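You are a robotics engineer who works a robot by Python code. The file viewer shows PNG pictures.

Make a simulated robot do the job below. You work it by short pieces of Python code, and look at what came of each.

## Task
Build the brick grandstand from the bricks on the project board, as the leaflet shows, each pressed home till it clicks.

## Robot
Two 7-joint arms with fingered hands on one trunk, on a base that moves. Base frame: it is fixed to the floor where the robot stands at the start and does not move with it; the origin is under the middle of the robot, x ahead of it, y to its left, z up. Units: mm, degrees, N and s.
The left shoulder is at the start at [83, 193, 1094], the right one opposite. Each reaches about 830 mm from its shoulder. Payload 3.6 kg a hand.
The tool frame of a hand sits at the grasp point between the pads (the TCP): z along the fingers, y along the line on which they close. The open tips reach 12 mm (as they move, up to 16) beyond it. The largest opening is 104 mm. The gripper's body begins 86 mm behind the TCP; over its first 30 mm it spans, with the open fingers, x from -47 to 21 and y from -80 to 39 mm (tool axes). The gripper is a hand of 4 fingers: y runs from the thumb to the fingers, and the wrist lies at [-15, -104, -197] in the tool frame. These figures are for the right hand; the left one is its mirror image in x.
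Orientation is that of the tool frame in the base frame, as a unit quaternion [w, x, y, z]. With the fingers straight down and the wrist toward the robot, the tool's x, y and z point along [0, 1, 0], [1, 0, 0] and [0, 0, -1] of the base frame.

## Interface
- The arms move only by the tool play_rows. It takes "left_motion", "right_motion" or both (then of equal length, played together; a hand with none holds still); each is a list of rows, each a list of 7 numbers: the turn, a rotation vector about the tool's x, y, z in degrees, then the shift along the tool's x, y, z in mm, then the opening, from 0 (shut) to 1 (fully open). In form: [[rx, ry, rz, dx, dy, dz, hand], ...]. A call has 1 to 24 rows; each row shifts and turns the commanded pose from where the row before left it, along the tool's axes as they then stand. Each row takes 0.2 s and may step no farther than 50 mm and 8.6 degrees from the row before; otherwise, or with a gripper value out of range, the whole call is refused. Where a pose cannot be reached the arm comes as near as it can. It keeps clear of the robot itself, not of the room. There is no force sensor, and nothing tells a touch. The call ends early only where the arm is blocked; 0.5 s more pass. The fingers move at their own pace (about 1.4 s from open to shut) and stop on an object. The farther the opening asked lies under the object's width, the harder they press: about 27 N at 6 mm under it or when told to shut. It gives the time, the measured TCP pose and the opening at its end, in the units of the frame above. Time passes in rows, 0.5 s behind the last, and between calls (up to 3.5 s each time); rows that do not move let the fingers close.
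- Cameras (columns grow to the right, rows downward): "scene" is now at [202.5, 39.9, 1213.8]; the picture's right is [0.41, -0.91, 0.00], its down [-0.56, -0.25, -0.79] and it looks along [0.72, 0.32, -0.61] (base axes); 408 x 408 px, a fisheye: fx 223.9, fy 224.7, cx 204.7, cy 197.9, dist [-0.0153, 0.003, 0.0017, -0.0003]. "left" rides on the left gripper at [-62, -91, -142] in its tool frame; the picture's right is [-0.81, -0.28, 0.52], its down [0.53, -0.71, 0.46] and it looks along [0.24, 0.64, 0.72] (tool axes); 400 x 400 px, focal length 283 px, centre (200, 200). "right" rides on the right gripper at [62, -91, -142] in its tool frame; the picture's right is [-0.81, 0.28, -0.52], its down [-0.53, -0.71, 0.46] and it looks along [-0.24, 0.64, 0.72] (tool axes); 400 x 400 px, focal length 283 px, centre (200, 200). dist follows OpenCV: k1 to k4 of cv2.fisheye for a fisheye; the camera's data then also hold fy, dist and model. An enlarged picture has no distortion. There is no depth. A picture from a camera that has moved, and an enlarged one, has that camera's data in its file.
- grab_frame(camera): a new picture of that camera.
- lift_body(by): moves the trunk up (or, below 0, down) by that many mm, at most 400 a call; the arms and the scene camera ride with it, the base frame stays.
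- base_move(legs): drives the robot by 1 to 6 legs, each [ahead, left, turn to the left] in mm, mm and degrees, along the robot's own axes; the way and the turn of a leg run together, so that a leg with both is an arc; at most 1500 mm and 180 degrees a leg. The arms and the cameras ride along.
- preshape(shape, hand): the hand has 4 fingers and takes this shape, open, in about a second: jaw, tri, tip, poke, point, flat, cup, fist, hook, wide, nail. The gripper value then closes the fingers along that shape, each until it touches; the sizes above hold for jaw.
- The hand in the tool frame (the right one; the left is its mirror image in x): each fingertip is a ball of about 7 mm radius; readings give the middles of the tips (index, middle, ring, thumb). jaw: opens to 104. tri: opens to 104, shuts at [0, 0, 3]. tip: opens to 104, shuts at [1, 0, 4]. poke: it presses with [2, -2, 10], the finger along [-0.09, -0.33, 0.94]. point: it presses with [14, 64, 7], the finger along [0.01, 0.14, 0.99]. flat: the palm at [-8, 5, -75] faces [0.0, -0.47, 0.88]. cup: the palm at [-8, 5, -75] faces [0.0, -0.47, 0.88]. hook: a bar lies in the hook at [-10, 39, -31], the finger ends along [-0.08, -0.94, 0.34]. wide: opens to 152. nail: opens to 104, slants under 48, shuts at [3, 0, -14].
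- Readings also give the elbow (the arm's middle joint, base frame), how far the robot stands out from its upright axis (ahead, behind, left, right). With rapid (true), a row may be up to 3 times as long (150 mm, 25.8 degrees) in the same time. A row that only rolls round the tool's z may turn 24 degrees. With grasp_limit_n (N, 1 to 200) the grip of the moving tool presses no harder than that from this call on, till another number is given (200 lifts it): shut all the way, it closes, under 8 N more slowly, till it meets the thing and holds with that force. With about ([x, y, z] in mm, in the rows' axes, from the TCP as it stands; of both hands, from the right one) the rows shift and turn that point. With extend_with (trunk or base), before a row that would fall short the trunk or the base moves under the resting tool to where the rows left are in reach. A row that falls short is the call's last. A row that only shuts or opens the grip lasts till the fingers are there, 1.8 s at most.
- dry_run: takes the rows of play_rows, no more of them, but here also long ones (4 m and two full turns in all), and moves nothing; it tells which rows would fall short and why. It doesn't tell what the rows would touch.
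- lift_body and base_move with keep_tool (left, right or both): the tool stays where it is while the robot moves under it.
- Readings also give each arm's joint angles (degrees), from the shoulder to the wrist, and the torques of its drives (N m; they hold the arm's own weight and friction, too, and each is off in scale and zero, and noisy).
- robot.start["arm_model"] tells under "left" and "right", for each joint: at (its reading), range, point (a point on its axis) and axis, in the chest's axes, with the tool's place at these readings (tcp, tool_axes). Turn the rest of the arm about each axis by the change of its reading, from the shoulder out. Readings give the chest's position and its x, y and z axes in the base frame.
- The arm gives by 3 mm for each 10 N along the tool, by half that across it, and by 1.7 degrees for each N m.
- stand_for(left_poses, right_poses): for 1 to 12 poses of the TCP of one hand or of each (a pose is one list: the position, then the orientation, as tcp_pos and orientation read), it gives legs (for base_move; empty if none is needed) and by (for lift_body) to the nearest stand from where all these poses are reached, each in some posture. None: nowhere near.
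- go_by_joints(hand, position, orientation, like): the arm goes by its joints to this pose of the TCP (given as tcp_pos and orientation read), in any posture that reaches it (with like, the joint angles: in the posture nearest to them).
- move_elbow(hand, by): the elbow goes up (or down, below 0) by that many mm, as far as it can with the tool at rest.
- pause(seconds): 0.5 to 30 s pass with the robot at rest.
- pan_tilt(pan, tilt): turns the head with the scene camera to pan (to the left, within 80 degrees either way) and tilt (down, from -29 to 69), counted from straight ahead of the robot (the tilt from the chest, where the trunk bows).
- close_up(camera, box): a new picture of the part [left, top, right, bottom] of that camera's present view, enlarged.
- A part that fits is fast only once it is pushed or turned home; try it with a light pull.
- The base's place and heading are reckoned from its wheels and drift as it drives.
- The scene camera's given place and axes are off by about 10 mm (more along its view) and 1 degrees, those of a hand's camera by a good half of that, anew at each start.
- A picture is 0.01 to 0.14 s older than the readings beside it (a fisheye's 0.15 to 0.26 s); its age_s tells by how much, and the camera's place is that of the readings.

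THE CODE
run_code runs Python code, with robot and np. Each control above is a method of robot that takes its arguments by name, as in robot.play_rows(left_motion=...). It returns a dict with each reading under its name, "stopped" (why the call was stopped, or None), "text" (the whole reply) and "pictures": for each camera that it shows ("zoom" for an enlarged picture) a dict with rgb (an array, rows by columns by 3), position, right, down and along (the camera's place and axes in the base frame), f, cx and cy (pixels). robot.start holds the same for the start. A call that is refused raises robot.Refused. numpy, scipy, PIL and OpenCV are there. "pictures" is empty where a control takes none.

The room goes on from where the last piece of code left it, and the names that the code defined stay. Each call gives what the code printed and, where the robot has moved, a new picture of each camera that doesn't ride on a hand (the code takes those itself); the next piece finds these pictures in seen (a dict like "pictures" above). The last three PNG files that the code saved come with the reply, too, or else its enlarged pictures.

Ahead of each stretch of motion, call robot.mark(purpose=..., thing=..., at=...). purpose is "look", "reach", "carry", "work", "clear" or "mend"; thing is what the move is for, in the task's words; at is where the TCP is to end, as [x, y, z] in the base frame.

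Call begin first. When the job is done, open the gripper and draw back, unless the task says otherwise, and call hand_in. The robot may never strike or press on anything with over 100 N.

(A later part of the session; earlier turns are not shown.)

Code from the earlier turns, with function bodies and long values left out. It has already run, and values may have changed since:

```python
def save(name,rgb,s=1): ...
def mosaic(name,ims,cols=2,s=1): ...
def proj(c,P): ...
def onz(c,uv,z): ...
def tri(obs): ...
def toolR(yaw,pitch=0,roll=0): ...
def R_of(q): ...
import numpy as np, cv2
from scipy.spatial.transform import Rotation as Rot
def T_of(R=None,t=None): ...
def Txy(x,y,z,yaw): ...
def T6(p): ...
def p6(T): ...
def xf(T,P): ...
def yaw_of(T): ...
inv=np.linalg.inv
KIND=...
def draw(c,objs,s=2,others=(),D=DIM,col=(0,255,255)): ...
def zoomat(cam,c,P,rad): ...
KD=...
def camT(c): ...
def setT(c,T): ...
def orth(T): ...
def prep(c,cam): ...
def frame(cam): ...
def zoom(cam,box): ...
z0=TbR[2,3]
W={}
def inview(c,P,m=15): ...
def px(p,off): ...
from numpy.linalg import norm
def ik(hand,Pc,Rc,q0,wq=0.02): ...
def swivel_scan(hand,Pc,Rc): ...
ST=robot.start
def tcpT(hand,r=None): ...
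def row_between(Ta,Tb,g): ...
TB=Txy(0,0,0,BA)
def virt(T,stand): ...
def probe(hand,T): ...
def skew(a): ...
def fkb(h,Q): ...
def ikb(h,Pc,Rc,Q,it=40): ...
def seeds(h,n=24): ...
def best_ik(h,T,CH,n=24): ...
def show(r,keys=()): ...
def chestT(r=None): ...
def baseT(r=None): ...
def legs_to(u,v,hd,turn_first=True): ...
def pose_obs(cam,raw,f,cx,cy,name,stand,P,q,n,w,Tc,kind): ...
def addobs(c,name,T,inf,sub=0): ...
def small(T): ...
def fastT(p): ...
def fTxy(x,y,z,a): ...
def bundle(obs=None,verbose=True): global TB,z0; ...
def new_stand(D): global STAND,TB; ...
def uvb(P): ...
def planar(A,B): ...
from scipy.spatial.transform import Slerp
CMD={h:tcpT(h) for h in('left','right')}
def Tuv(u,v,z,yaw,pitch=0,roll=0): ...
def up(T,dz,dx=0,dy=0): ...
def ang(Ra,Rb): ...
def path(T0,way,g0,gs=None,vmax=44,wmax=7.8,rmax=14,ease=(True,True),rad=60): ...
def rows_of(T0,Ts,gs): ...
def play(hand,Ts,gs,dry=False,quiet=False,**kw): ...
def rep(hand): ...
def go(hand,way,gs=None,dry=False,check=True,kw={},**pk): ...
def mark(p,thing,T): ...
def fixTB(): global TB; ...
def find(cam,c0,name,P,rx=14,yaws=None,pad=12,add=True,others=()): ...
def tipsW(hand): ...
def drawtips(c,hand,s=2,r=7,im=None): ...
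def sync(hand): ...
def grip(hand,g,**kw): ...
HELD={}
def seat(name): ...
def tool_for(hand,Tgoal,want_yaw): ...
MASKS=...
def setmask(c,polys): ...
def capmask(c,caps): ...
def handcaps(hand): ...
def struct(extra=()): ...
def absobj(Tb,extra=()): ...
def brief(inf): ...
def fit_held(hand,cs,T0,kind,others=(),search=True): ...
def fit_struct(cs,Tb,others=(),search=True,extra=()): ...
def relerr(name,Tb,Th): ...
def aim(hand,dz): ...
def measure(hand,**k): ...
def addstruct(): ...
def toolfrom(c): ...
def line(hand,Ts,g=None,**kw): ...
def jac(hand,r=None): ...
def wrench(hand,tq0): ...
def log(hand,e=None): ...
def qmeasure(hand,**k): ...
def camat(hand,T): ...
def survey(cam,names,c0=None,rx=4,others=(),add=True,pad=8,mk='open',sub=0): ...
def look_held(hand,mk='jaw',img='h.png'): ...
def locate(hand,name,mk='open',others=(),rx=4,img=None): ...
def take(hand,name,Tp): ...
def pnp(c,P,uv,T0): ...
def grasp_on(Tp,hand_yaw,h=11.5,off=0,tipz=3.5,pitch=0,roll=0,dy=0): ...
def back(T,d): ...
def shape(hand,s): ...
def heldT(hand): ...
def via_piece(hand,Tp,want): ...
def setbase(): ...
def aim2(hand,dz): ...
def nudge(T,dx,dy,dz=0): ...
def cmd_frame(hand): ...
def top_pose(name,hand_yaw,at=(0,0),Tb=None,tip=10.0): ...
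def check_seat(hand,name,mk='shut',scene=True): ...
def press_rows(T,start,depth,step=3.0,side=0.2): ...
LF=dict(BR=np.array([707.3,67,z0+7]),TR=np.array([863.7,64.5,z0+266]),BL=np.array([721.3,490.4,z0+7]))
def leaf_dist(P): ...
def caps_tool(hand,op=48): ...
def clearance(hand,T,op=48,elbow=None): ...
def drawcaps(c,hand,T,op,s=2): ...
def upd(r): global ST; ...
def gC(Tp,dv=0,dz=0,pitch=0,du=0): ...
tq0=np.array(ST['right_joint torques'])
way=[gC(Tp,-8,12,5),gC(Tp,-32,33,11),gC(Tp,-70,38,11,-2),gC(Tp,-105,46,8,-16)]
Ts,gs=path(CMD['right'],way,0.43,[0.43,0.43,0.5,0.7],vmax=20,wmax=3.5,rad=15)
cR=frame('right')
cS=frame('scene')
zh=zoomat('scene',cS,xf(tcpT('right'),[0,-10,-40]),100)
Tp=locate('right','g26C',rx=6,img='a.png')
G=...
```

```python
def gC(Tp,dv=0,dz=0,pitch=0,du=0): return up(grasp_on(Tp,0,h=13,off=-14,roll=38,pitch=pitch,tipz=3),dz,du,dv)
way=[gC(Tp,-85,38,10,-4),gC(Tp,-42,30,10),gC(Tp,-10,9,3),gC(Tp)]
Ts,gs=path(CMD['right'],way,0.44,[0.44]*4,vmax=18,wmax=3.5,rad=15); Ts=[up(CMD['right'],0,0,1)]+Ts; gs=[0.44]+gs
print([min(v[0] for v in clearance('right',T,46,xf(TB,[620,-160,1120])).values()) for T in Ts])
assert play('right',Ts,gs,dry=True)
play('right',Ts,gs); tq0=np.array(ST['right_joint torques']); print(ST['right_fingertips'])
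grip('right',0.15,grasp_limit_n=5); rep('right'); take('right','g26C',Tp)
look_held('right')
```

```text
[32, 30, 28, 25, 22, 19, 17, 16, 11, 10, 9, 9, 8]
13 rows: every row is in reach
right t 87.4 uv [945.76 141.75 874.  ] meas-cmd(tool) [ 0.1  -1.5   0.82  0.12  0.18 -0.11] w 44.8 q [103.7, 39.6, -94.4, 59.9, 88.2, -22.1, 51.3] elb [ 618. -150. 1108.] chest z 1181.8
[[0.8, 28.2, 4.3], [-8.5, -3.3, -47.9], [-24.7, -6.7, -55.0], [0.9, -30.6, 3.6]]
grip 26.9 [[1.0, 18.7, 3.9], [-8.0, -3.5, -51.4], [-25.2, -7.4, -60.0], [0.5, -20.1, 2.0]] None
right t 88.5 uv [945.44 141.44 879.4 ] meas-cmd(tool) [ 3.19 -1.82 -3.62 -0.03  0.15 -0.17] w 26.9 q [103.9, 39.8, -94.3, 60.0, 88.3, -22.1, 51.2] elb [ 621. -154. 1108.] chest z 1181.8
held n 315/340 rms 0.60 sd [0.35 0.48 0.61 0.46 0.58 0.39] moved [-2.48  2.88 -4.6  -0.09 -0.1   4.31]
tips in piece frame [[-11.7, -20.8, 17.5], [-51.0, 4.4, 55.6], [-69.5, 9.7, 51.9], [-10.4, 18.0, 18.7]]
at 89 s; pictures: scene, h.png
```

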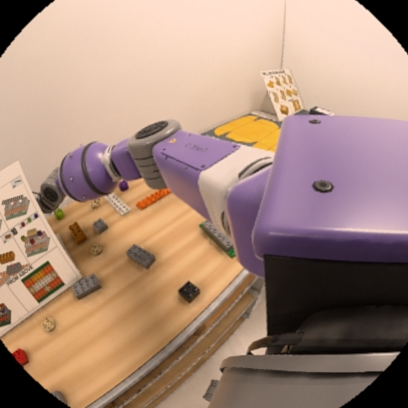

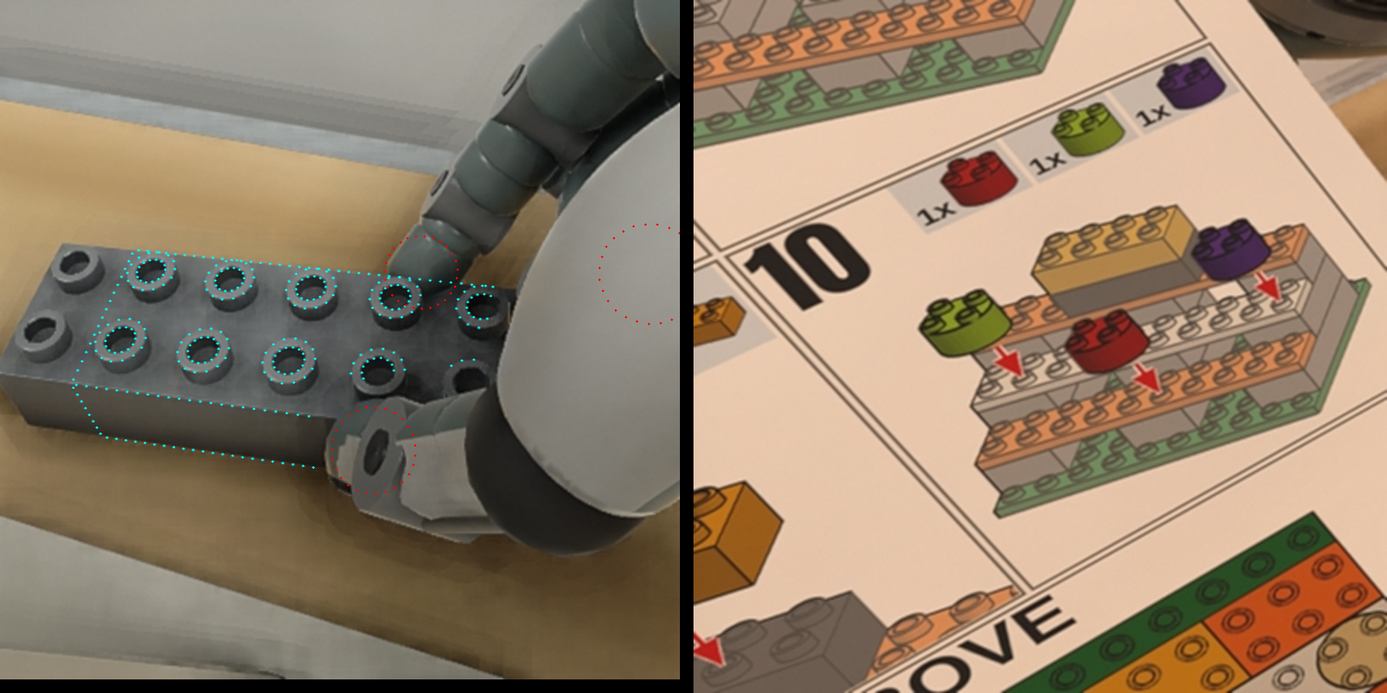

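```python
HELD['right']=('g26C',HELD['right'][1]@Txy(16,0,0,0))
def held_now(hand):
    name,H=HELD[hand]; Th=toolfrom(frame(hand))@H; nx,ny=KIND[KD[name]][:2]
    print('piece uv',uvb(Th[:3,3])[0],'yaw',round(yaw_of(inv(TB)@Th),1),'corner heights',xf(Th,[[-8*nx,8*ny,0],[-8*nx,-8*ny,0],[8*nx,8*ny,0],[8*nx,-8*ny,0]])[:,2]-z0); return Th
look_held('right'); held_now('right')
G=CMD['right']; print(wrench('right',tq0)[0])
def pit(T,a): return T@T6(np.array([0,0,0,a,0,0]))
line('right',[pit(up(G,4,0,-2),1),pit(up(G,9,0,-6),2),pit(up(G,13,0,-10),3)]); print(wrench('right',tq0)[0],ST['right_fingertips'])
look_held('right'); held_now('right')
```

```text
held n 416/421 rms 0.63 sd [0.29 0.36 0.47 0.37 0.35 0.25] moved [ 0.01  0.01  0.   -0.02 -0.03  0.  ]
tips in piece frame [[-27.7, -20.8, 17.5], [-67.0, 4.4, 55.7], [-85.5, 9.7, 51.9], [-26.4, 18.0, 18.8]]
piece uv [943.   169.93 858.83] yaw 96.2 corner heights [-0.04  0.05  0.26  0.36]
[ 1.55  1.37 -4.34]
right t 89.6 uv [946.56 130.62 888.8 ] meas-cmd(tool) [ 0.3  -0.8  -1.27 -0.19  0.5  -0.01] w 19.3 q [103.4, 40.6, -90.1, 58.2, 96.4, -27.2, 40.9] elb [ 620. -155. 1109.] chest z 1181.8
[ 0.7   1.13 -0.43] [[1.0, 12.0, 2.6], [-8.5, -3.8, -57.0], [-24.8, -5.3, -64.3], [1.2, -14.0, 1.5]]
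held n 183/434 rms 0.98 sd [0.56 0.7  1.   0.71 0.69 0.5 ] moved [2.66 5.52 1.98 3.93 1.49 1.32]
tips in piece frame [[-31.6, -17.7, 17.0], [-74.9, 5.0, 55.7], [-91.9, 7.9, 50.8], [-29.5, 8.2, 16.3]]
piece uv [932.9  162.26 872.04] yaw 99.3 corner heights [15.72 12.34 14.38 11.  ]
at 90 s; pictures: scene, h.png
```

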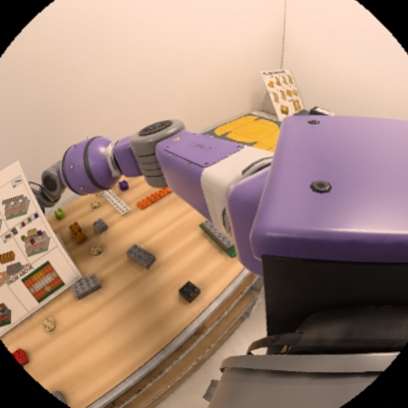

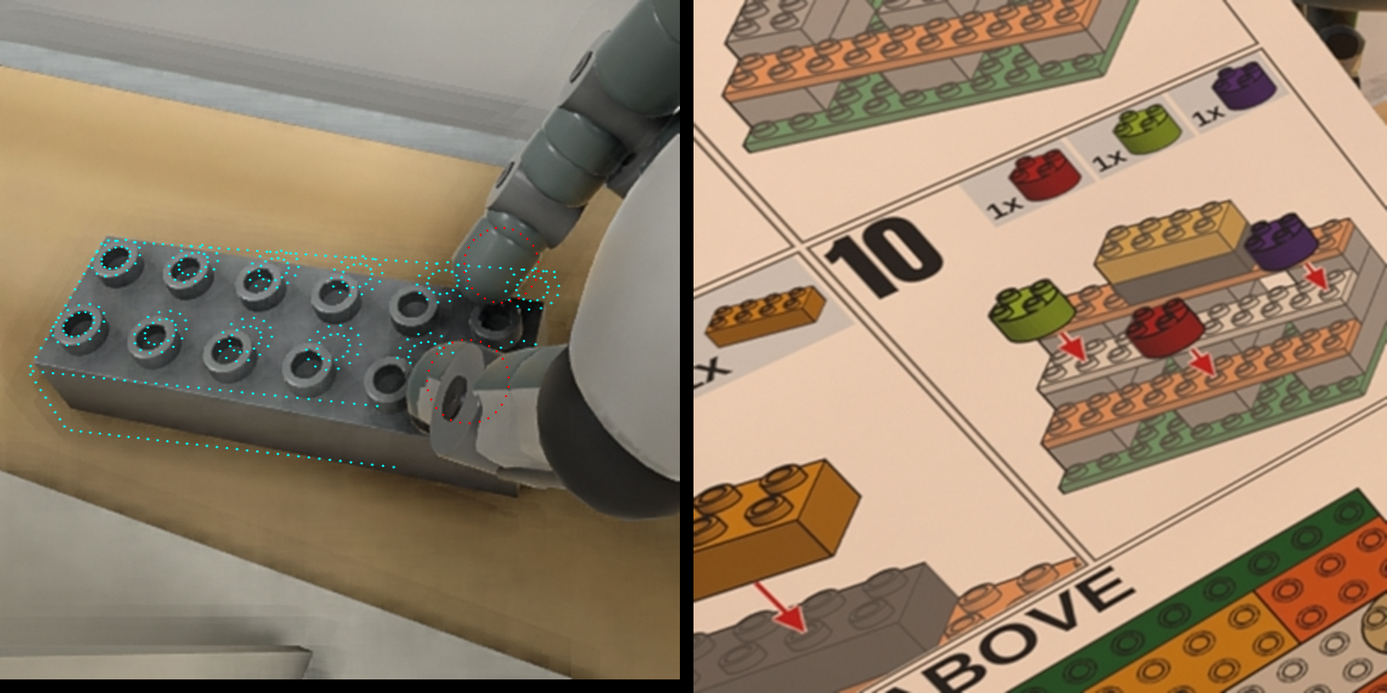

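```python
del HELD['right']
W['g26C']=TB@Txy(943,170,z0,96)
MASKS['tip']=[np.array([(545,300),(550,258),(568,224),(600,213),(640,216),(720,236),(800,244),(800,636),(766,608),(726,558),(690,497),(642,530),(560,575),(520,585),(470,570),(420,565),(375,545),(370,470),(400,400),(430,365),(466,312),(522,258)])/2]
Tp=locate('right','g26C',mk='tip',rx=6,img='a.png'); W['g26C']=Tp; print(uvb(Tp[:3,3]),yaw_of(inv(TB)@Tp))
print(xf(inv(Tp),xf(CMD['right'],ST['right_fingertips'])).round(1))
cR=frame('right'); z=zoomat('right',cR,CMD['right'][:3,3],28)
mosaic('b.png',[drawtips(z,'right'),cv2.resize(cR['rgb'],(800,800),interpolation=cv2.INTER_CUBIC)])
```

```text
g26C vs map [ 2.27  4.8   0.68  0.    0.   -1.18] score 0.55 n 393/412 rms 0.58 sd [0.23 0.21 0.4  0.13]
[[937.99 171.76 859.35]] 94.82193874134742
[[ -38.8  -15.9   28.2]
 [ -82.9   -0.8   69.7]
 [-100.1    1.3   65.4]
 [ -38.7   10.    30.2]]
at 90 s; pictures: a.png, b.png
```

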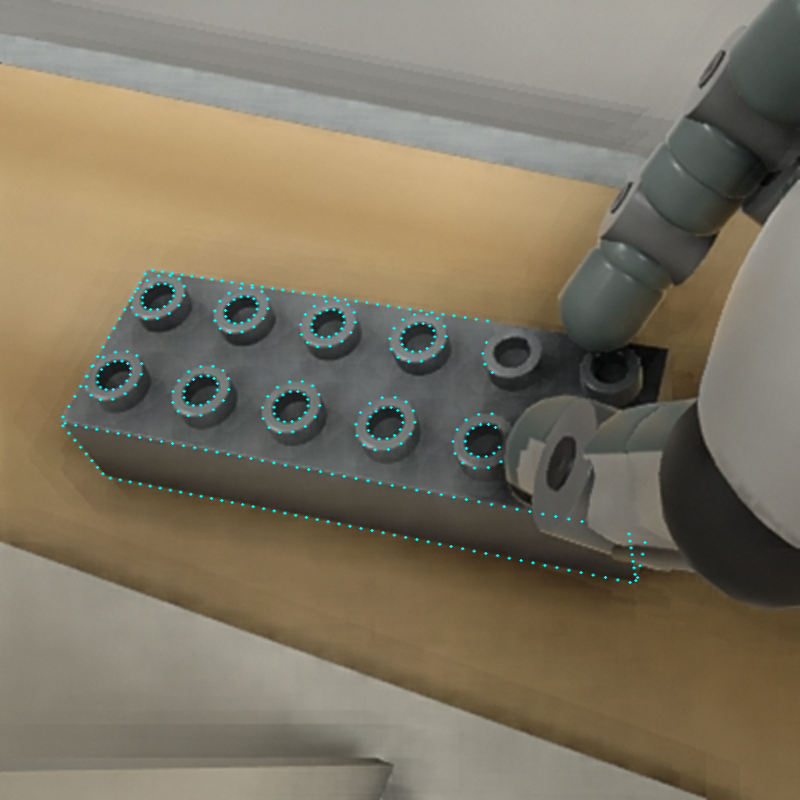

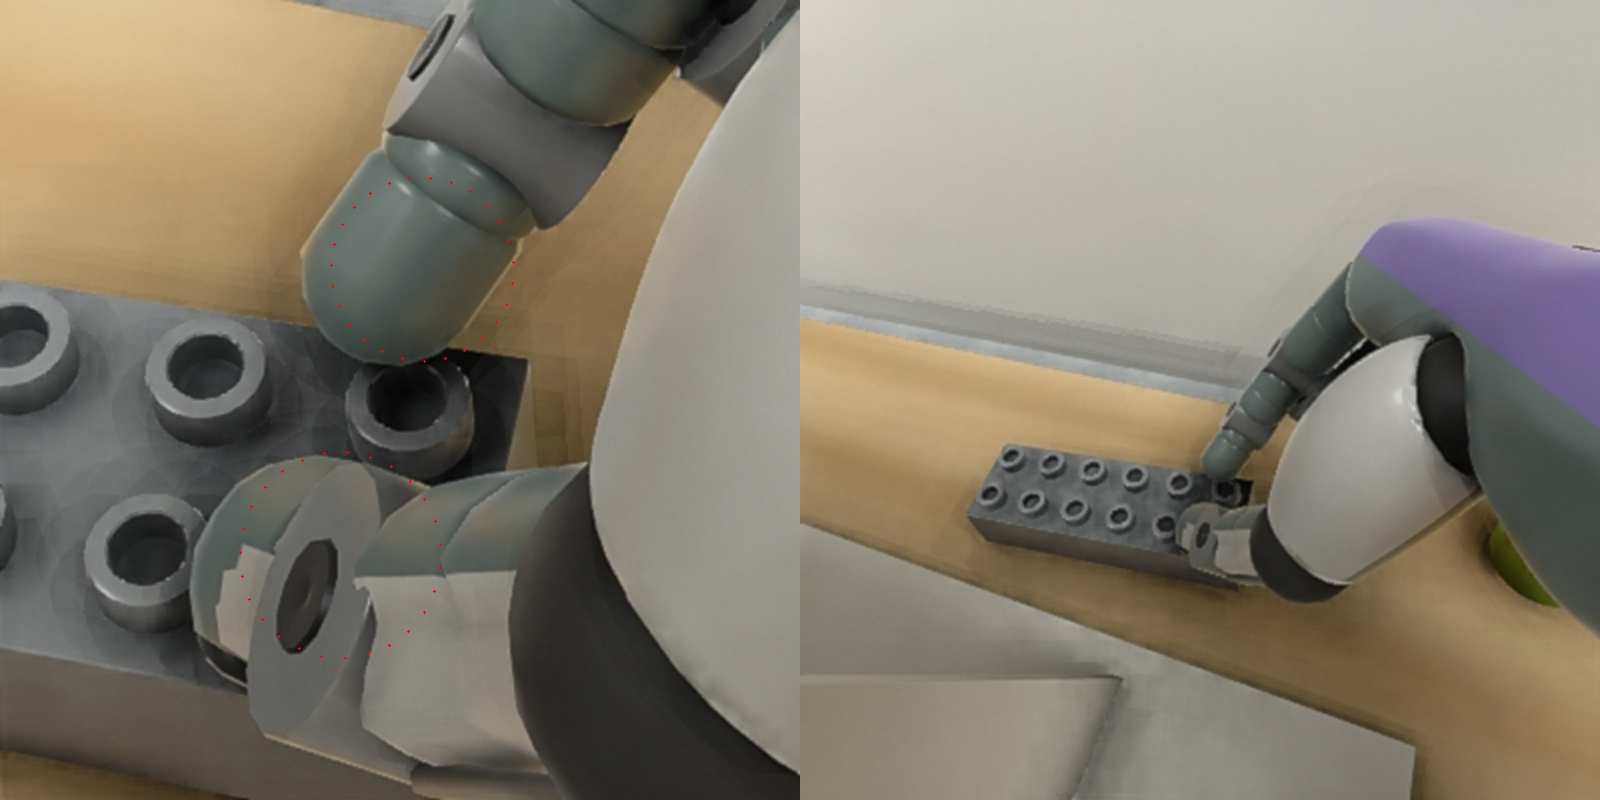

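```python
Rh=TB[:3,:3]@toolR(2,12,36); tipI=np.array([1,8.5,3.5])
def hookT(u,v,z,Rm=None):
    Rm=Rh if Rm is None else Rm
    return T_of(Rm,xf(TB,[u,v,z])-Rm@tipI)
hk=uvb(xf(Tp,[-33,-1,0]))[0]; zt=Tp[2,3]; print(hk)
mark('work','slide the third grey 2x6 brick out from behind the leaflet',hookT(926,-44,zt+26))
Ts=[hookT(hk[0]+4,hk[1]-3,zt+36,Slerp([0,1],Rot.from_matrix([CMD['right'][:3,:3],Rh]))(0.5).as_matrix()),hookT(hk[0],hk[1],zt+36),hookT(hk[0],hk[1],zt+31),hookT(hk[0],hk[1],zt+27.5),hookT(hk[0],hk[1],zt+25.5)]
for T in Ts+[hookT(934,100,zt+26),hookT(927,65,zt+26),hookT(926,30,zt+26)]: print(clearance('right',T,3,np.array(ST['right_elbow'])))
```

```text
[941.76 138.96 859.35]
{'panel': (1, 'cam'), 'strut': (31, 'thumb'), 'wall': (32, 'ring')}
{'panel': (6, 'cam'), 'strut': (27, 'thumb'), 'wall': (30, 'palm')}
{'panel': (9, 'cam'), 'strut': (27, 'thumb'), 'wall': (30, 'palm')}
{'panel': (11, 'cam'), 'strut': (26, 'thumb'), 'wall': (30, 'palm')}
{'panel': (12, 'cam'), 'strut': (26, 'thumb'), 'wall': (30, 'palm')}
{'panel': (11, 'cam'), 'strut': (45, 'thumb'), 'wall': (38, 'palm')}
{'panel': (35, 'cam'), 'strut': (75, 'thumb'), 'wall': (45, 'palm')}
{'panel': (67, 'cam'), 'strut': (106, 'finger'), 'wall': (46, 'palm')}
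at 90 s; pictures: none, as the robot has not moved
```

```python
Rh=TB[:3,:3]@toolR(2,15,36)
Ts=[hookT(hk[0]+10,hk[1]-4,zt+32,Slerp([0,1],Rot.from_matrix([CMD['right'][:3,:3],Rh]))(0.55).as_matrix()),hookT(hk[0]+3,hk[1]-1,zt+34),hookT(hk[0],hk[1],zt+32),hookT(hk[0],hk[1],zt+28),hookT(hk[0],hk[1],zt+25.5)]
print([clearance('right',T,3,np.array(ST['right_elbow']))['panel'][0] for T in Ts])
play('right',Ts,[0.19,0.1,0.03,0.03,0.03],grasp_limit_n=200)
Tq=locate('right','g26C',mk='tip',img='a.png') if False else None
c0=frame('right'); Tt=toolfrom(c0); print(xf(inv(Tp),xf(Tt,ST['right_fingertips'])).round(1))
z=zoomat('right',c0,Tt[:3,3],40); im1=draw(z,[('b26',Tp)])
line('right',[hookT(941,134,zt+25.5),hookT(938,122,zt+25.5),hookT(935,108,zt+25.5),hookT(932,95,zt+25.5)])
c0=frame('right'); Tt=toolfrom(c0); z=zoomat('right',c0,xf(Tt,[25,0,25]),75); im2=cv2.resize(z['rgb'],(800,800),interpolation=cv2.INTER_CUBIC)
mosaic('b.png',[im1,im2])
```

```text
[13, 16, 15, 17, 18]
right t 91.1 uv [934.8  132.99 889.9 ] meas-cmd(tool) [-0.66 -0.35 -1.84  0.19 -0.03 -0.36] w 4.9 q [103.2, 32.5, -82.2, 40.7, 109.3, -46.7, 19.7] elb [ 625. -115. 1107.] chest z 1181.8
[[-35.3  -0.9  27.4]
 [-73.8  -2.   62.1]
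 [-91.8  -1.6  60.3]
 [-38.1  14.7  29.8]]
right t 92.4 uv [925.81  88.64 888.8 ] meas-cmd(tool) [-1.65  0.55 -1.41  0.05  0.09 -0.52] w 3.4 q [102.4, 40.6, -83.2, 48.6, 111.2, -45.9, 19.0] elb [ 618. -157. 1108.] chest z 1182.8
at 92 s; pictures: scene, b.png
```

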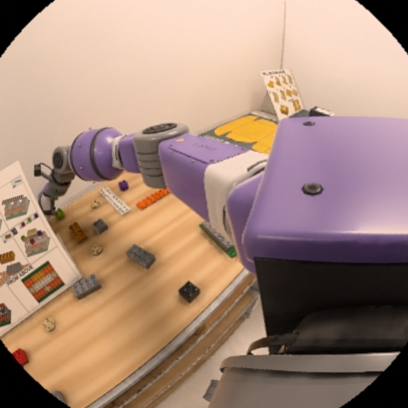

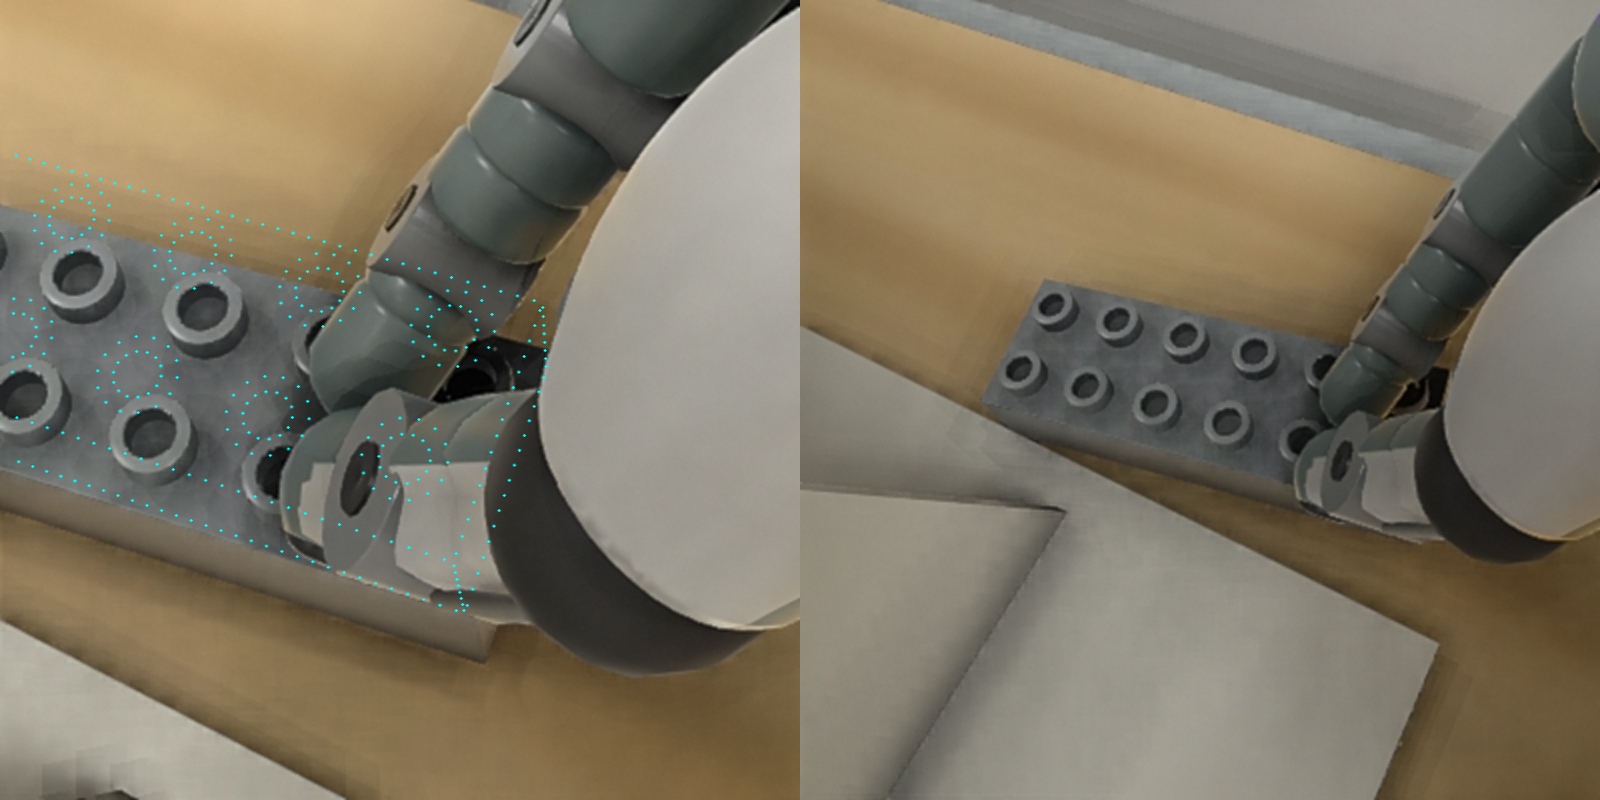

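```python
W['g26C']=TB@Txy(924,130,z0,94)
Tp=locate('right','g26C',mk='tip',rx=7,img='a.png'); W['g26C']=Tp; print(uvb(Tp[:3,3]),yaw_of(inv(TB)@Tp)); print(uvb(xf(Tp,[[48,16,0],[-48,16,0],[-48,-16,0]])))
print(xf(inv(Tp),xf(CMD['right'],ST['right_fingertips'])).round(1))
print('foot',uvb(onz(z,[((1440-800)/2,644/2),(1,326/2)],Tp[2,3]+2.5)), 'lime',uvb(W['lime'][:3,3]))
```

```text
g26C vs map [-3.25 -0.86 -0.18  0.    0.    4.32] score 0.37 n 335/350 rms 0.66 sd [0.27 0.2  0.51 0.17]
[[925.08 126.82 858.5 ]] 98.32396683389538
[[902.3  171.99 858.5 ]
 [916.2   77.   858.5 ]
 [947.86  81.64 858.5 ]]
[[-32.7  -3.7  26.2]
 [-71.9  -1.5  62.6]
 [-89.8   1.1  60. ]
 [-35.2  13.   30.2]]
foot [[900.33  65.47 861.  ]
 [904.17 240.98 861.  ]] lime [[968.67  30.76 858.68]]
at 92 s; pictures: a.png
```

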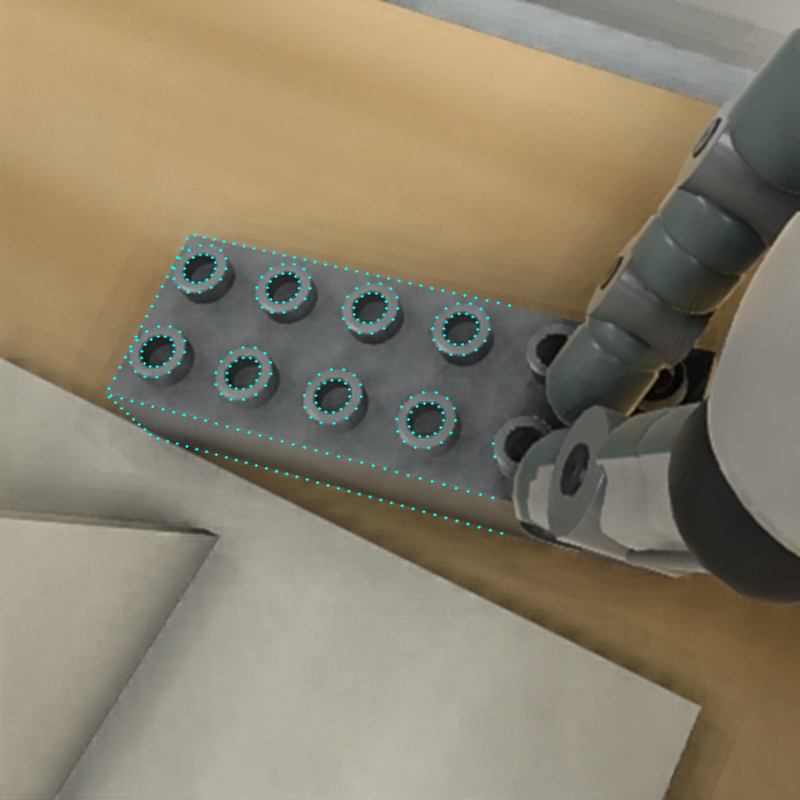

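```python
T0=CMD['right']; hook=xf(Tp,[-33,0,26])
def dragT(du,dv,da):
    Rz=Rot.from_euler('z',da,degrees=True).as_matrix(); return T_of(Rz@T0[:3,:3],hook+Rz@(T0[:3,3]-hook)+TB[:3,:3]@[du,dv,-1.2])
Ts=[dragT(0,-6,-2),dragT(-1,-18,-5),dragT(-3,-34,-7)]+[dragT(-3.5,v,-8) for v in(-52,-72,-92,-112,-128,-138)]
assert play('right',Ts,[0.03]*len(Ts),dry=True)
line('right',Ts)
Tg=Ts[-1]@inv(T0)@Tp; W['g26C']=Txy(Tg[0,3],Tg[1,3],z0,yaw_of(Tg))
Tp=locate('right','g26C',mk='tip',rx=5,img='a.png'); W['g26C']=Tp; print(uvb(Tp[:3,3]),yaw_of(inv(TB)@Tp))
for roll in(0,4,8):
    for off in(0,-6):
        G=grasp_on(Tp,0,h=10,off=off,roll=roll); print(roll,off,[clearance('right',up(G,d),o,np.array(ST['right_elbow'])) for d,o in((0,44),(45,104))])
```

```text
9 rows: every row is in reach
right t 94.6 uv [920.92 -47.17 887.3 ] meas-cmd(tool) [-0.19 -2.68  0.77  0.41  0.16  0.22] w 3.8 q [98.5, 56.7, -81.0, 54.9, 115.3, -45.6, 15.6] elb [ 584. -236. 1115.] chest z 1183.1
g26C vs map [ 1.89 -5.47 -0.21  0.    0.    6.61] score 0.12 n 95/353 rms 0.64 sd [0.74 0.79 1.2  0.75]
Traceback (most recent call last):
  File "code73", line 9, in <module>
    Tp=locate('right','g26C',mk='tip',rx=5,img='a.png'); W['g26C']=Tp; print(uvb(Tp[:3,3]),yaw_of(inv(TB)@Tp))
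  File "code44", line 9, in locate
    assert s_>0.3
           ^^^^^^
AssertionError
at 95 s; pictures: scene, a.png
```

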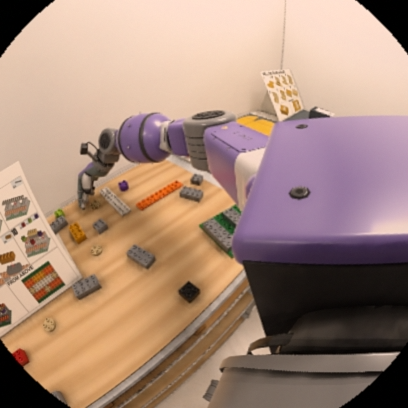

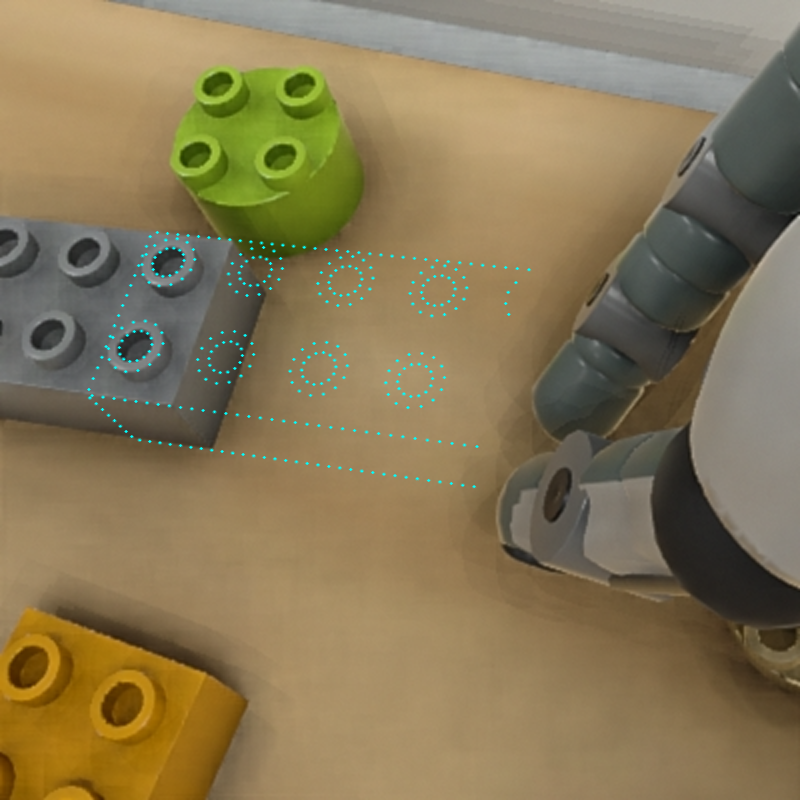

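```python
W['g26C']=Tp if False else W['g26C']@Txy(82,-4,0,6)
c0=frame('right'); cS=frame('scene')
Tp=locate('right','g26C',mk='tip',rx=8,img='a.png'); W['g26C']=Tp; print(uvb(Tp[:3,3]),yaw_of(inv(TB)@Tp)); print(uvb(xf(Tp,[[48,16,0],[-48,16,0],[-48,-16,0]])))
Tl=locate('right','lime',mk='tip',rx=8); print(uvb(Tl[:3,3]))
zl=zoomat('scene',cS,xf(TB,[880,40,900]),120); im=cv2.resize(zl['rgb'],None,fx=2,fy=2,interpolation=cv2.INTER_CUBIC)
for P in xf(TB,np.array([LF['BR']+(LF['TR']-LF['BR'])*t for t in np.linspace(0,1,12)]+[[901,63.5,z0+2.5]])): cv2.circle(im,tuple(int(x) for x in proj(zl,P)[0]*2),3,(255,0,0),-1)
mosaic('b.png',[draw(c0,[('b26',Tp),('rb',Tl)]),im])
```

```text
g26C vs map [ 0.2   7.6  -0.06  0.    0.    0.3 ] score 0.52 n 515/546 rms 0.57 sd [0.25 0.14 0.3  0.1 ]
[[922.13  70.54 858.61]] 96.61931083795531
[[900.7  116.38 858.61]
 [911.77  21.02 858.61]
 [943.56  24.71 858.61]]
lime vs map [-2.25  1.14 -1.32  0.    0.   -0.07] score 0.55 n 194/201 rms 0.82 sd [0.53 0.4  0.74 0.48]
[[966.25  31.46 857.36]]
at 95 s; pictures: a.png, b.png
```

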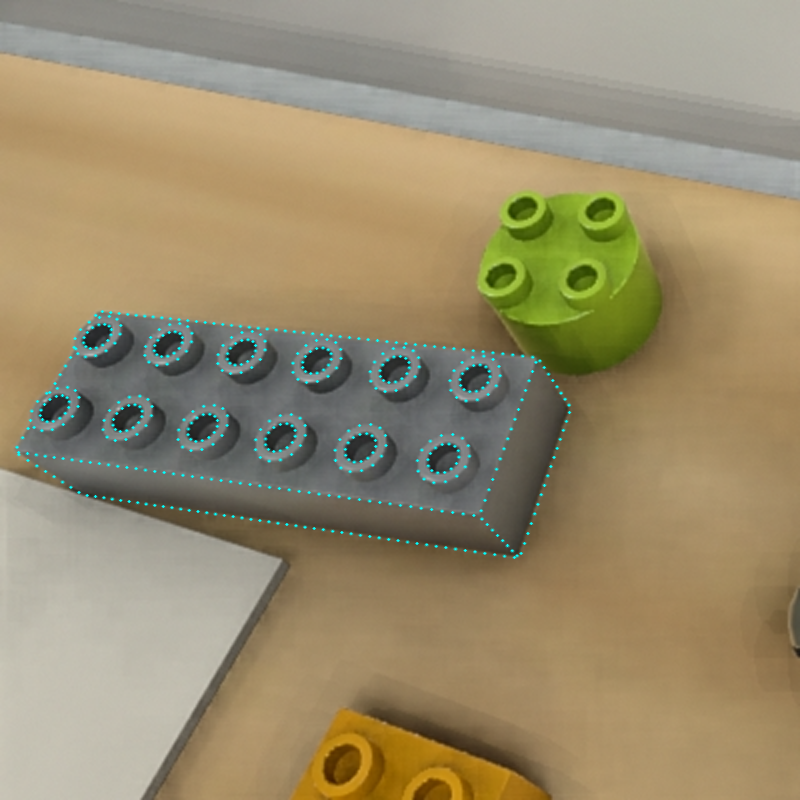

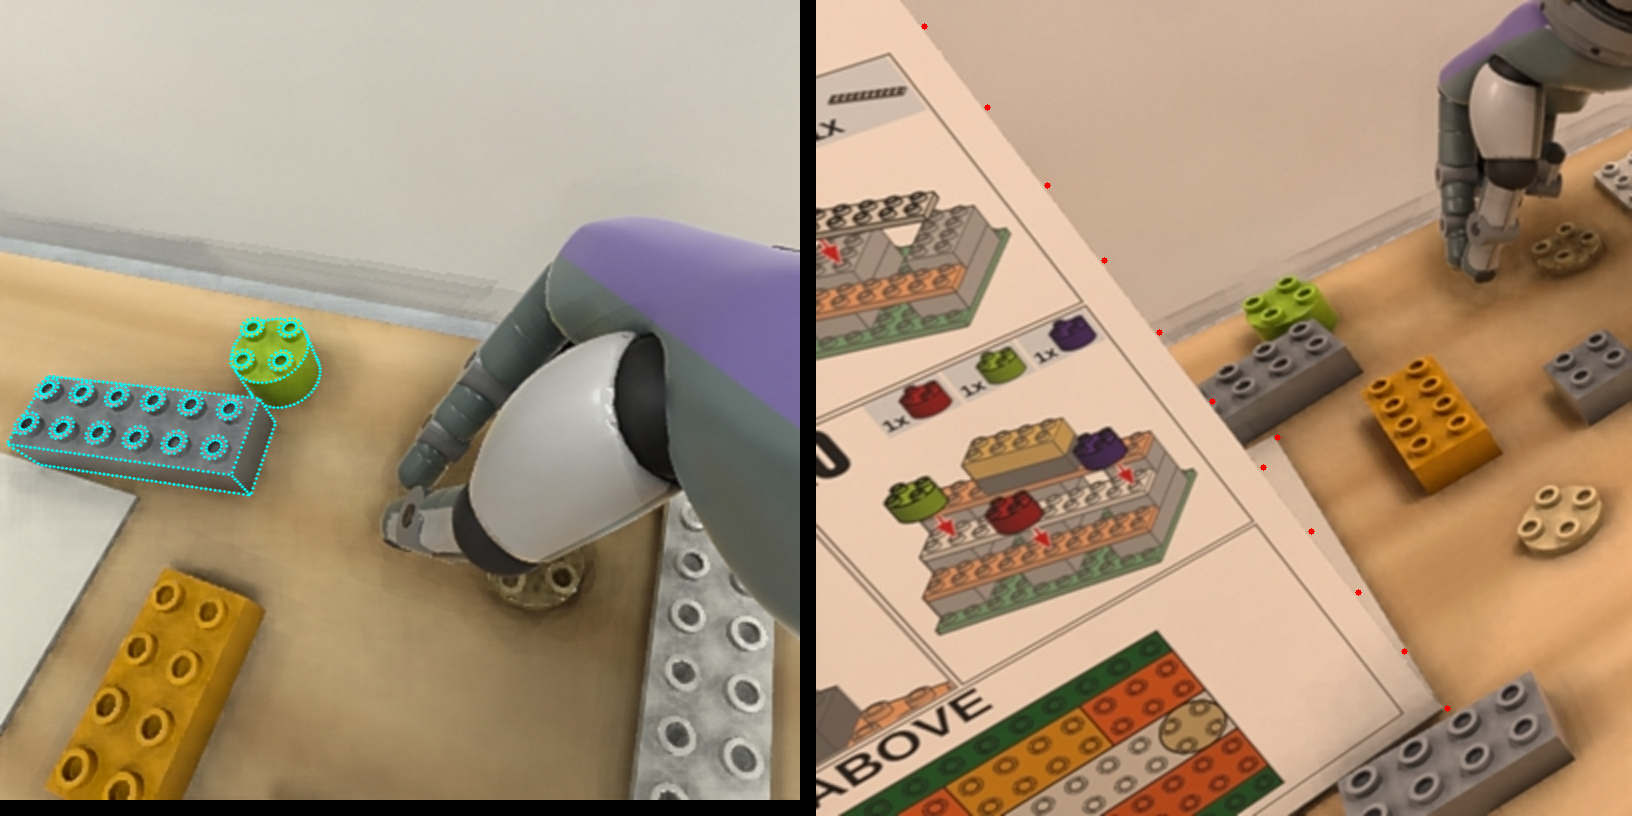

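```python
Rh=TB[:3,:3]@toolR(2,14,22); hk=uvb(xf(Tp,[-33,-1,0]))[0]; zt=Tp[2,3]
way=[up(CMD['right'],14,0,20),hookT(hk[0],hk[1],zt+40),hookT(hk[0],hk[1],zt+24.5)]
Ts,gs=path(CMD['right'],way,0.03,[0.03]*3,vmax=22,wmax=4,rad=10)
print([clearance('right',T,3,np.array(ST['right_elbow']))['panel'][0] for T in Ts])
play('right',Ts,gs)
c0=frame('right'); print(xf(inv(Tp),xf(toolfrom(c0),ST['right_fingertips'])).round(1)[[0,3]])
Ts=[hookT(hk[0]+du,hk[1]+dv,zt+24.5) for du,dv in((0.5,-5),(1.5,-14),(2,-25),(2,-36),(2,-47),(2,-58),(2,-69),(2,-79),(2,-85))]
line('right',Ts)
W['g26C']=up(Tp,0,2,-84)
Tp=locate('right','g26C',mk='tip',rx=7,img='a.png'); W['g26C']=Tp; print(uvb(Tp[:3,3]),yaw_of(inv(TB)@Tp))
for roll in(0,4,8):
    for off in(0,-6):
        G=grasp_on(Tp,0,h=10,off=off,roll=roll); print(roll,off,[clearance('right',up(G,d),o,np.array(ST['right_elbow'])) for d,o in((0,44),(45,104))])
```

```text
[128, 116, 95, 73, 51, 29, 18, 18, 19]
right t 96.9 uv [921.8   35.55 890.2 ] meas-cmd(tool) [ 1.67  1.67 -2.39 -0.38  0.14 -0.07] w 4.2 q [108.4, 46.0, -91.3, 57.7, 96.7, -49.1, 30.7] elb [ 613. -186. 1139.] chest z 1185.1
[[-31.3  -1.4  26.5]
 [-33.4  16.1  31.2]]
right t 99.1 uv [923.06 -49.89 889.4 ] meas-cmd(tool) [ 0.98  1.08 -1.65 -0.22  0.04  0.14] w 4.0 q [105.0, 53.1, -85.8, 54.2, 101.9, -52.2, 17.5] elb [ 596. -218. 1132.] chest z 1185.0
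g26C vs map [-5.99 -5.05  0.39  0.    0.   -3.49] score 0.06 n 58/345 rms 0.95 sd [0.67 1.15 1.78 1.28]
Traceback (most recent call last):
  File "code75", line 11, in <module>
    Tp=locate('right','g26C',mk='tip',rx=7,img='a.png'); W['g26C']=Tp; print(uvb(Tp[:3,3]),yaw_of(inv(TB)@Tp))
  File "code44", line 9, in locate
    assert s_>0.3
           ^^^^^^
AssertionError
at 99 s; pictures: scene, a.png
```

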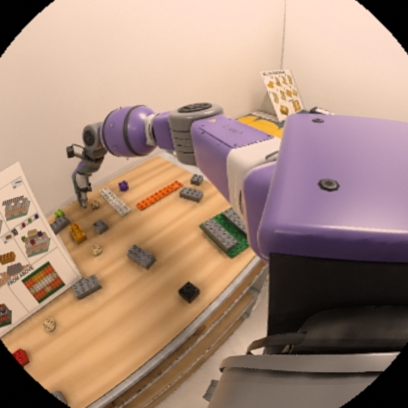

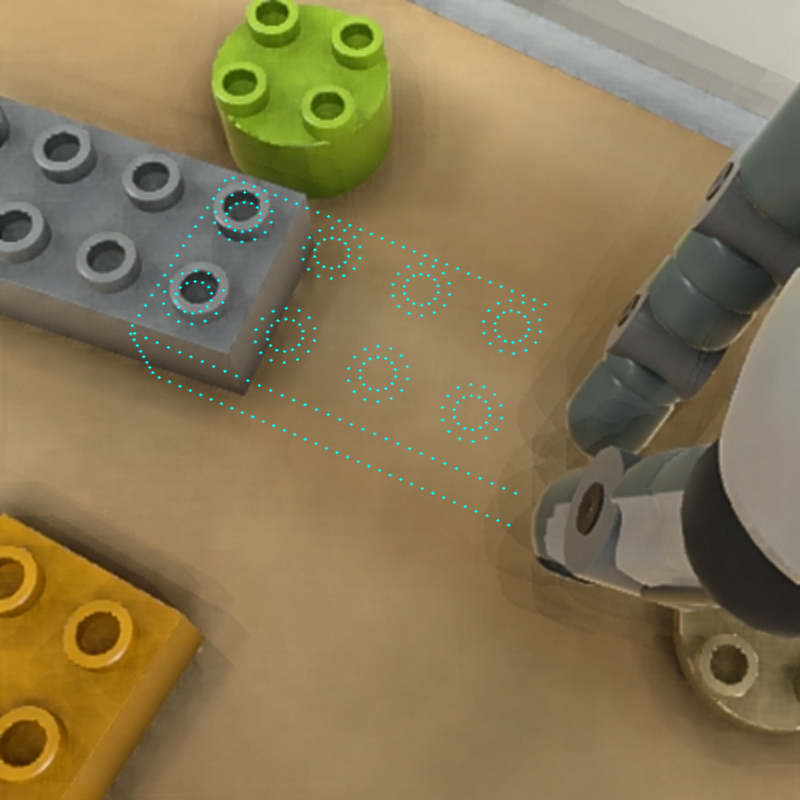

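```python
W['g26C']=up(W['g26C'],0,-2,76)
Tp=locate('right','g26C',mk='tip',rx=8); W['g26C']=Tp; print(uvb(Tp[:3,3]),yaw_of(inv(TB)@Tp))
mark('mend','third grey 2x6 brick',grasp_on(Tp,0,h=11,roll=30))
Hn=grasp_on(Tp,0,h=11,roll=30,pitch=3); Hn=up(Hn,52,4,-55); print(clearance('right',Hn,104,np.array(ST['right_elbow'])))
go('right',[up(CMD['right'],20,0,10),Hn],[0.3,0.7],vmax=20)
shape('right','nail'); grip('right',0.44)
cR=frame('right'); cS=frame('scene'); zh=zoomat('scene',cS,xf(tcpT('right'),[0,0,-25]),60)
mosaic('a.png',[drawtips(cR,'right',im=draw(cR,[('b26',Tp)])),drawtips(zh,'right')])
```

```text
g26C vs map [-0.77 -2.32 -0.7   0.    0.    0.96] score 0.58 n 494/517 rms 0.54 sd [0.19 0.15 0.32 0.11]
[[924.53  62.05 857.92]] 97.58289412017905
{'panel': (67, 'cam'), 'strut': (136, 'thumb'), 'wall': (7, 'finger')}
7 rows: every row is in reach
right t 101.0 uv [926.29   6.83 925.4 ] meas-cmd(tool) [ 2.31 -2.44 -0.22  0.37 -0.1   0.12] w 68.2 q [105.5, 56.3, -85.5, 66.5, 101.6, -40.4, 23.8] elb [ 587. -237. 1133.] chest z 1183.2
nail 90.7 [[0.1, 57.6, 2.2], [-8.8, -3.1, -46.4], [-25.2, -7.3, -55.2], [0.2, -59.1, 0.9]] None
grip 44.6 [[1.1, 30.2, -13.8], [-9.4, -2.9, -47.4], [-25.2, -7.3, -55.2], [-0.4, -30.8, -13.3]] None
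at 104 s; pictures: scene, a.png
```

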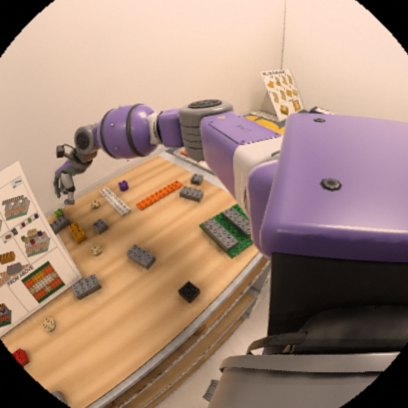

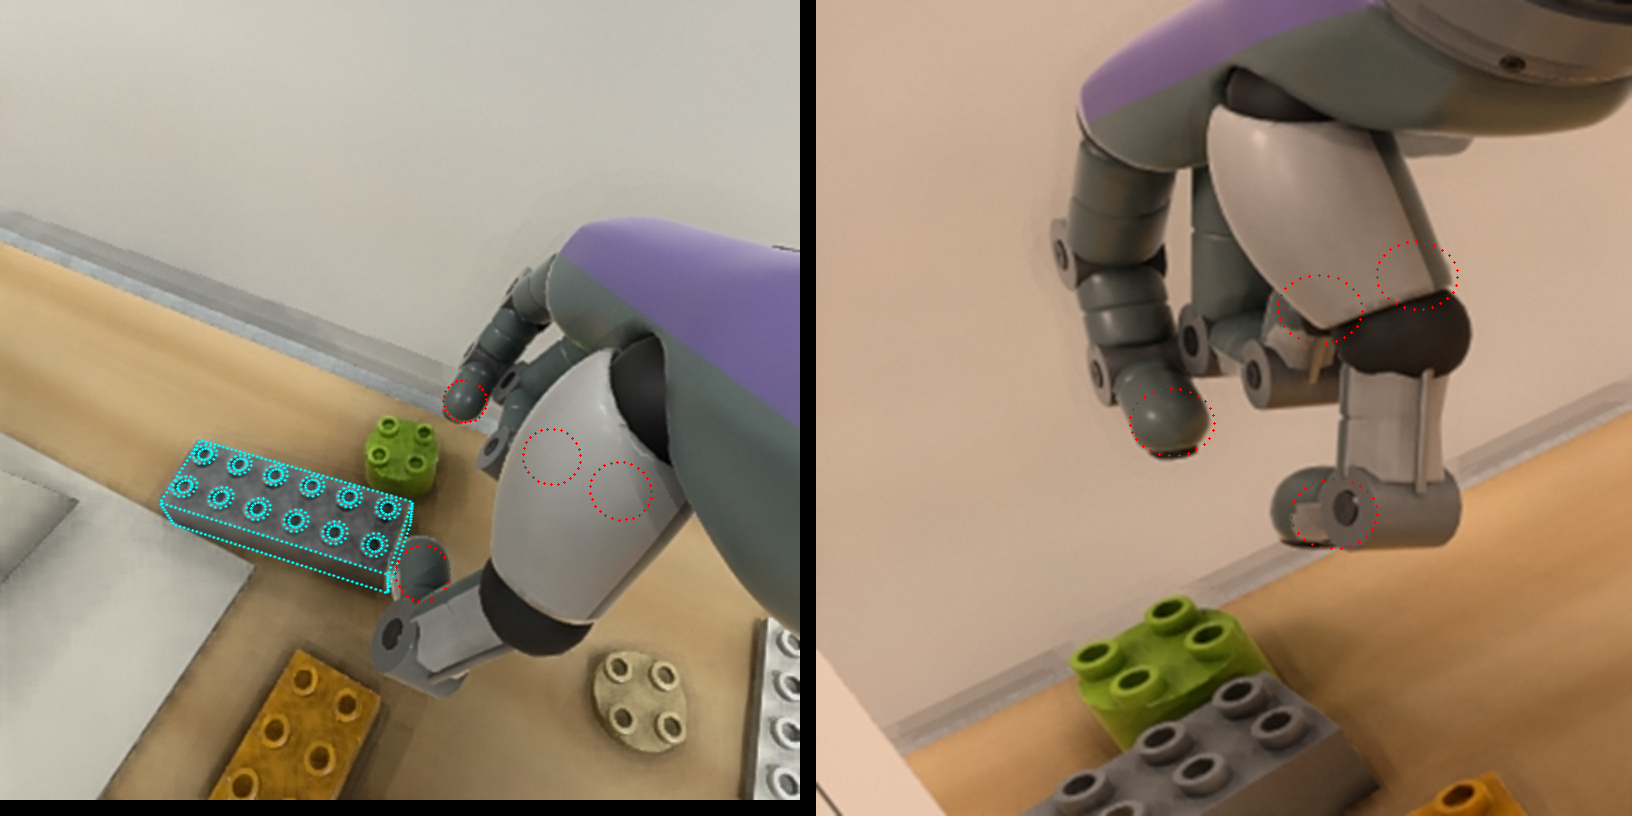

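```python
Tt=toolfrom(cR)
for nm,a,b in [('mid DIP',(1255,376),(489,452)),('mid PIP',(1195,340),(508,385)),('idx DIP',(1100,377),(470,352)),('idx PIP',(1062,253),(515,290)),('thumb IP',(1346,508),(391,636))]:
    X,e=tri([(zh,((a[0]-816)/2,a[1]/2)),(cR,(b[0]/2,b[1]/2))]); print(nm,xf(inv(Tt),X).round(1),np.round(e,1))
z=zoomat('right',cR,xf(Tt,[0,0,-15]),42); save('a.png',drawtips(z,'right'))
```

```text
mid DIP [  0.8  -1.9 -33.7] [0.3 0.3]
mid PIP [ -1.1  26.  -33.1] [0.4 0.4]
idx DIP [  8.   43.8 -20.2] [0.4 0.4]
idx PIP [ 11.5  51.7 -44.9] [1.1 1.1]
thumb IP [  8.8 -54.3 -23.5] [0.2 0.2]
at 104 s; pictures: a.png
```

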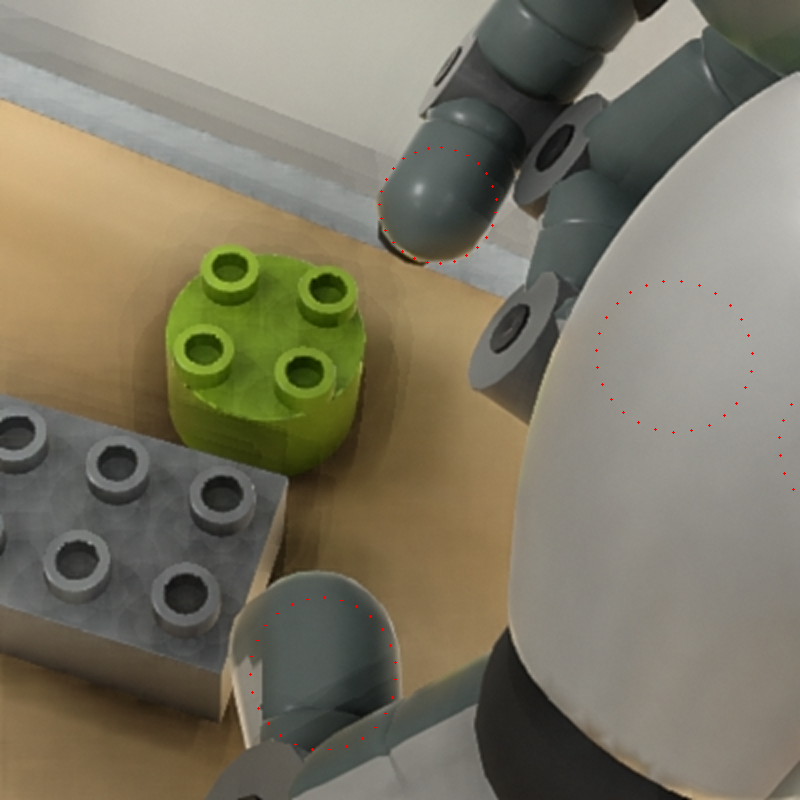

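```python
Tp=locate('right','g26C',rx=4); W['g26C']=Tp; yb=yaw_of(inv(TB)@Tp)
tipF=np.array([-0.7,58.3,3.4])
def claw(P,yaw,pitch=8,roll=-10):
    Rm=TB[:3,:3]@toolR(yaw,pitch,roll); return T_of(Rm,P-Rm@tipF)
Pf=xf(Tp,[48+13,0,11])
for roll in(-6,-10,-14,10):
  for yw in (yb,yb-8):
    T=claw(Pf,yw,8,roll); w=xf(T,[-15,-104,-197]); sh=xf(chestT(),[20,-192.6,0]); mg,q,el=best_ik('right',up(T,30),chestT())
    print(roll,round(yw),'wrist',uvb(w)[0].round(),'dist',round(norm(w-sh)),round(mg),clearance('right',T,104,xf(TB,[620,-150,1130])),'thumb',uvb(xf(T,[0,-59,2]))[0].round())
```

```text
g26C vs map [ 0.94  0.47  0.88  0.    0.   -0.03] score 0.59 n 495/520 rms 0.61 sd [0.12 0.15 0.32 0.1 ]
-6 98 wrist [ 925.   -9. 1091.] dist 609 -3 {'panel': (55, 'forearm'), 'strut': (2, 'finger'), 'wall': (61, 'wrist')} thumb [929.   8. 887.]
-6 90 wrist [ 906.   -9. 1091.] dist 591 35 {'panel': (47, 'wrist'), 'strut': (5, 'finger'), 'wall': (72, 'palm')} thumb [912.   7. 887.]
-10 98 wrist [ 909.  -11. 1090.] dist 594 32 {'panel': (51, 'wrist'), 'strut': (0, 'finger'), 'wall': (74, 'wrist')} thumb [927.   8. 887.]
-10 90 wrist [ 891.   -9. 1090.] dist 576 43 {'panel': (39, 'wrist'), 'strut': (3, 'finger'), 'wall': (79, 'palm')} thumb [911.   7. 887.]
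-14 98 wrist [ 894.  -13. 1088.] dist 579 43 {'panel': (44, 'wrist'), 'strut': (-2, 'finger'), 'wall': (82, 'palm')} thumb [926.   8. 887.]
-14 90 wrist [ 875.   -9. 1088.] dist 561 46 {'panel': (32, 'wrist'), 'strut': (1, 'finger'), 'wall': (85, 'ring')} thumb [910.   7. 887.]
10 98 wrist [ 985.   -1. 1085.] dist 671 -64 {'panel': (55, 'forearm'), 'strut': (10, 'finger'), 'wall': (1, 'forearm')} thumb [934.   9. 887.]
10 90 wrist [ 967.  -10. 1085.] dist 652 -47 {'panel': (59, 'forearm'), 'strut': (11, 'finger'), 'wall': (19, 'forearm')} thumb [917.   7. 887.]
at 104 s; pictures: 531_zoom.png
```

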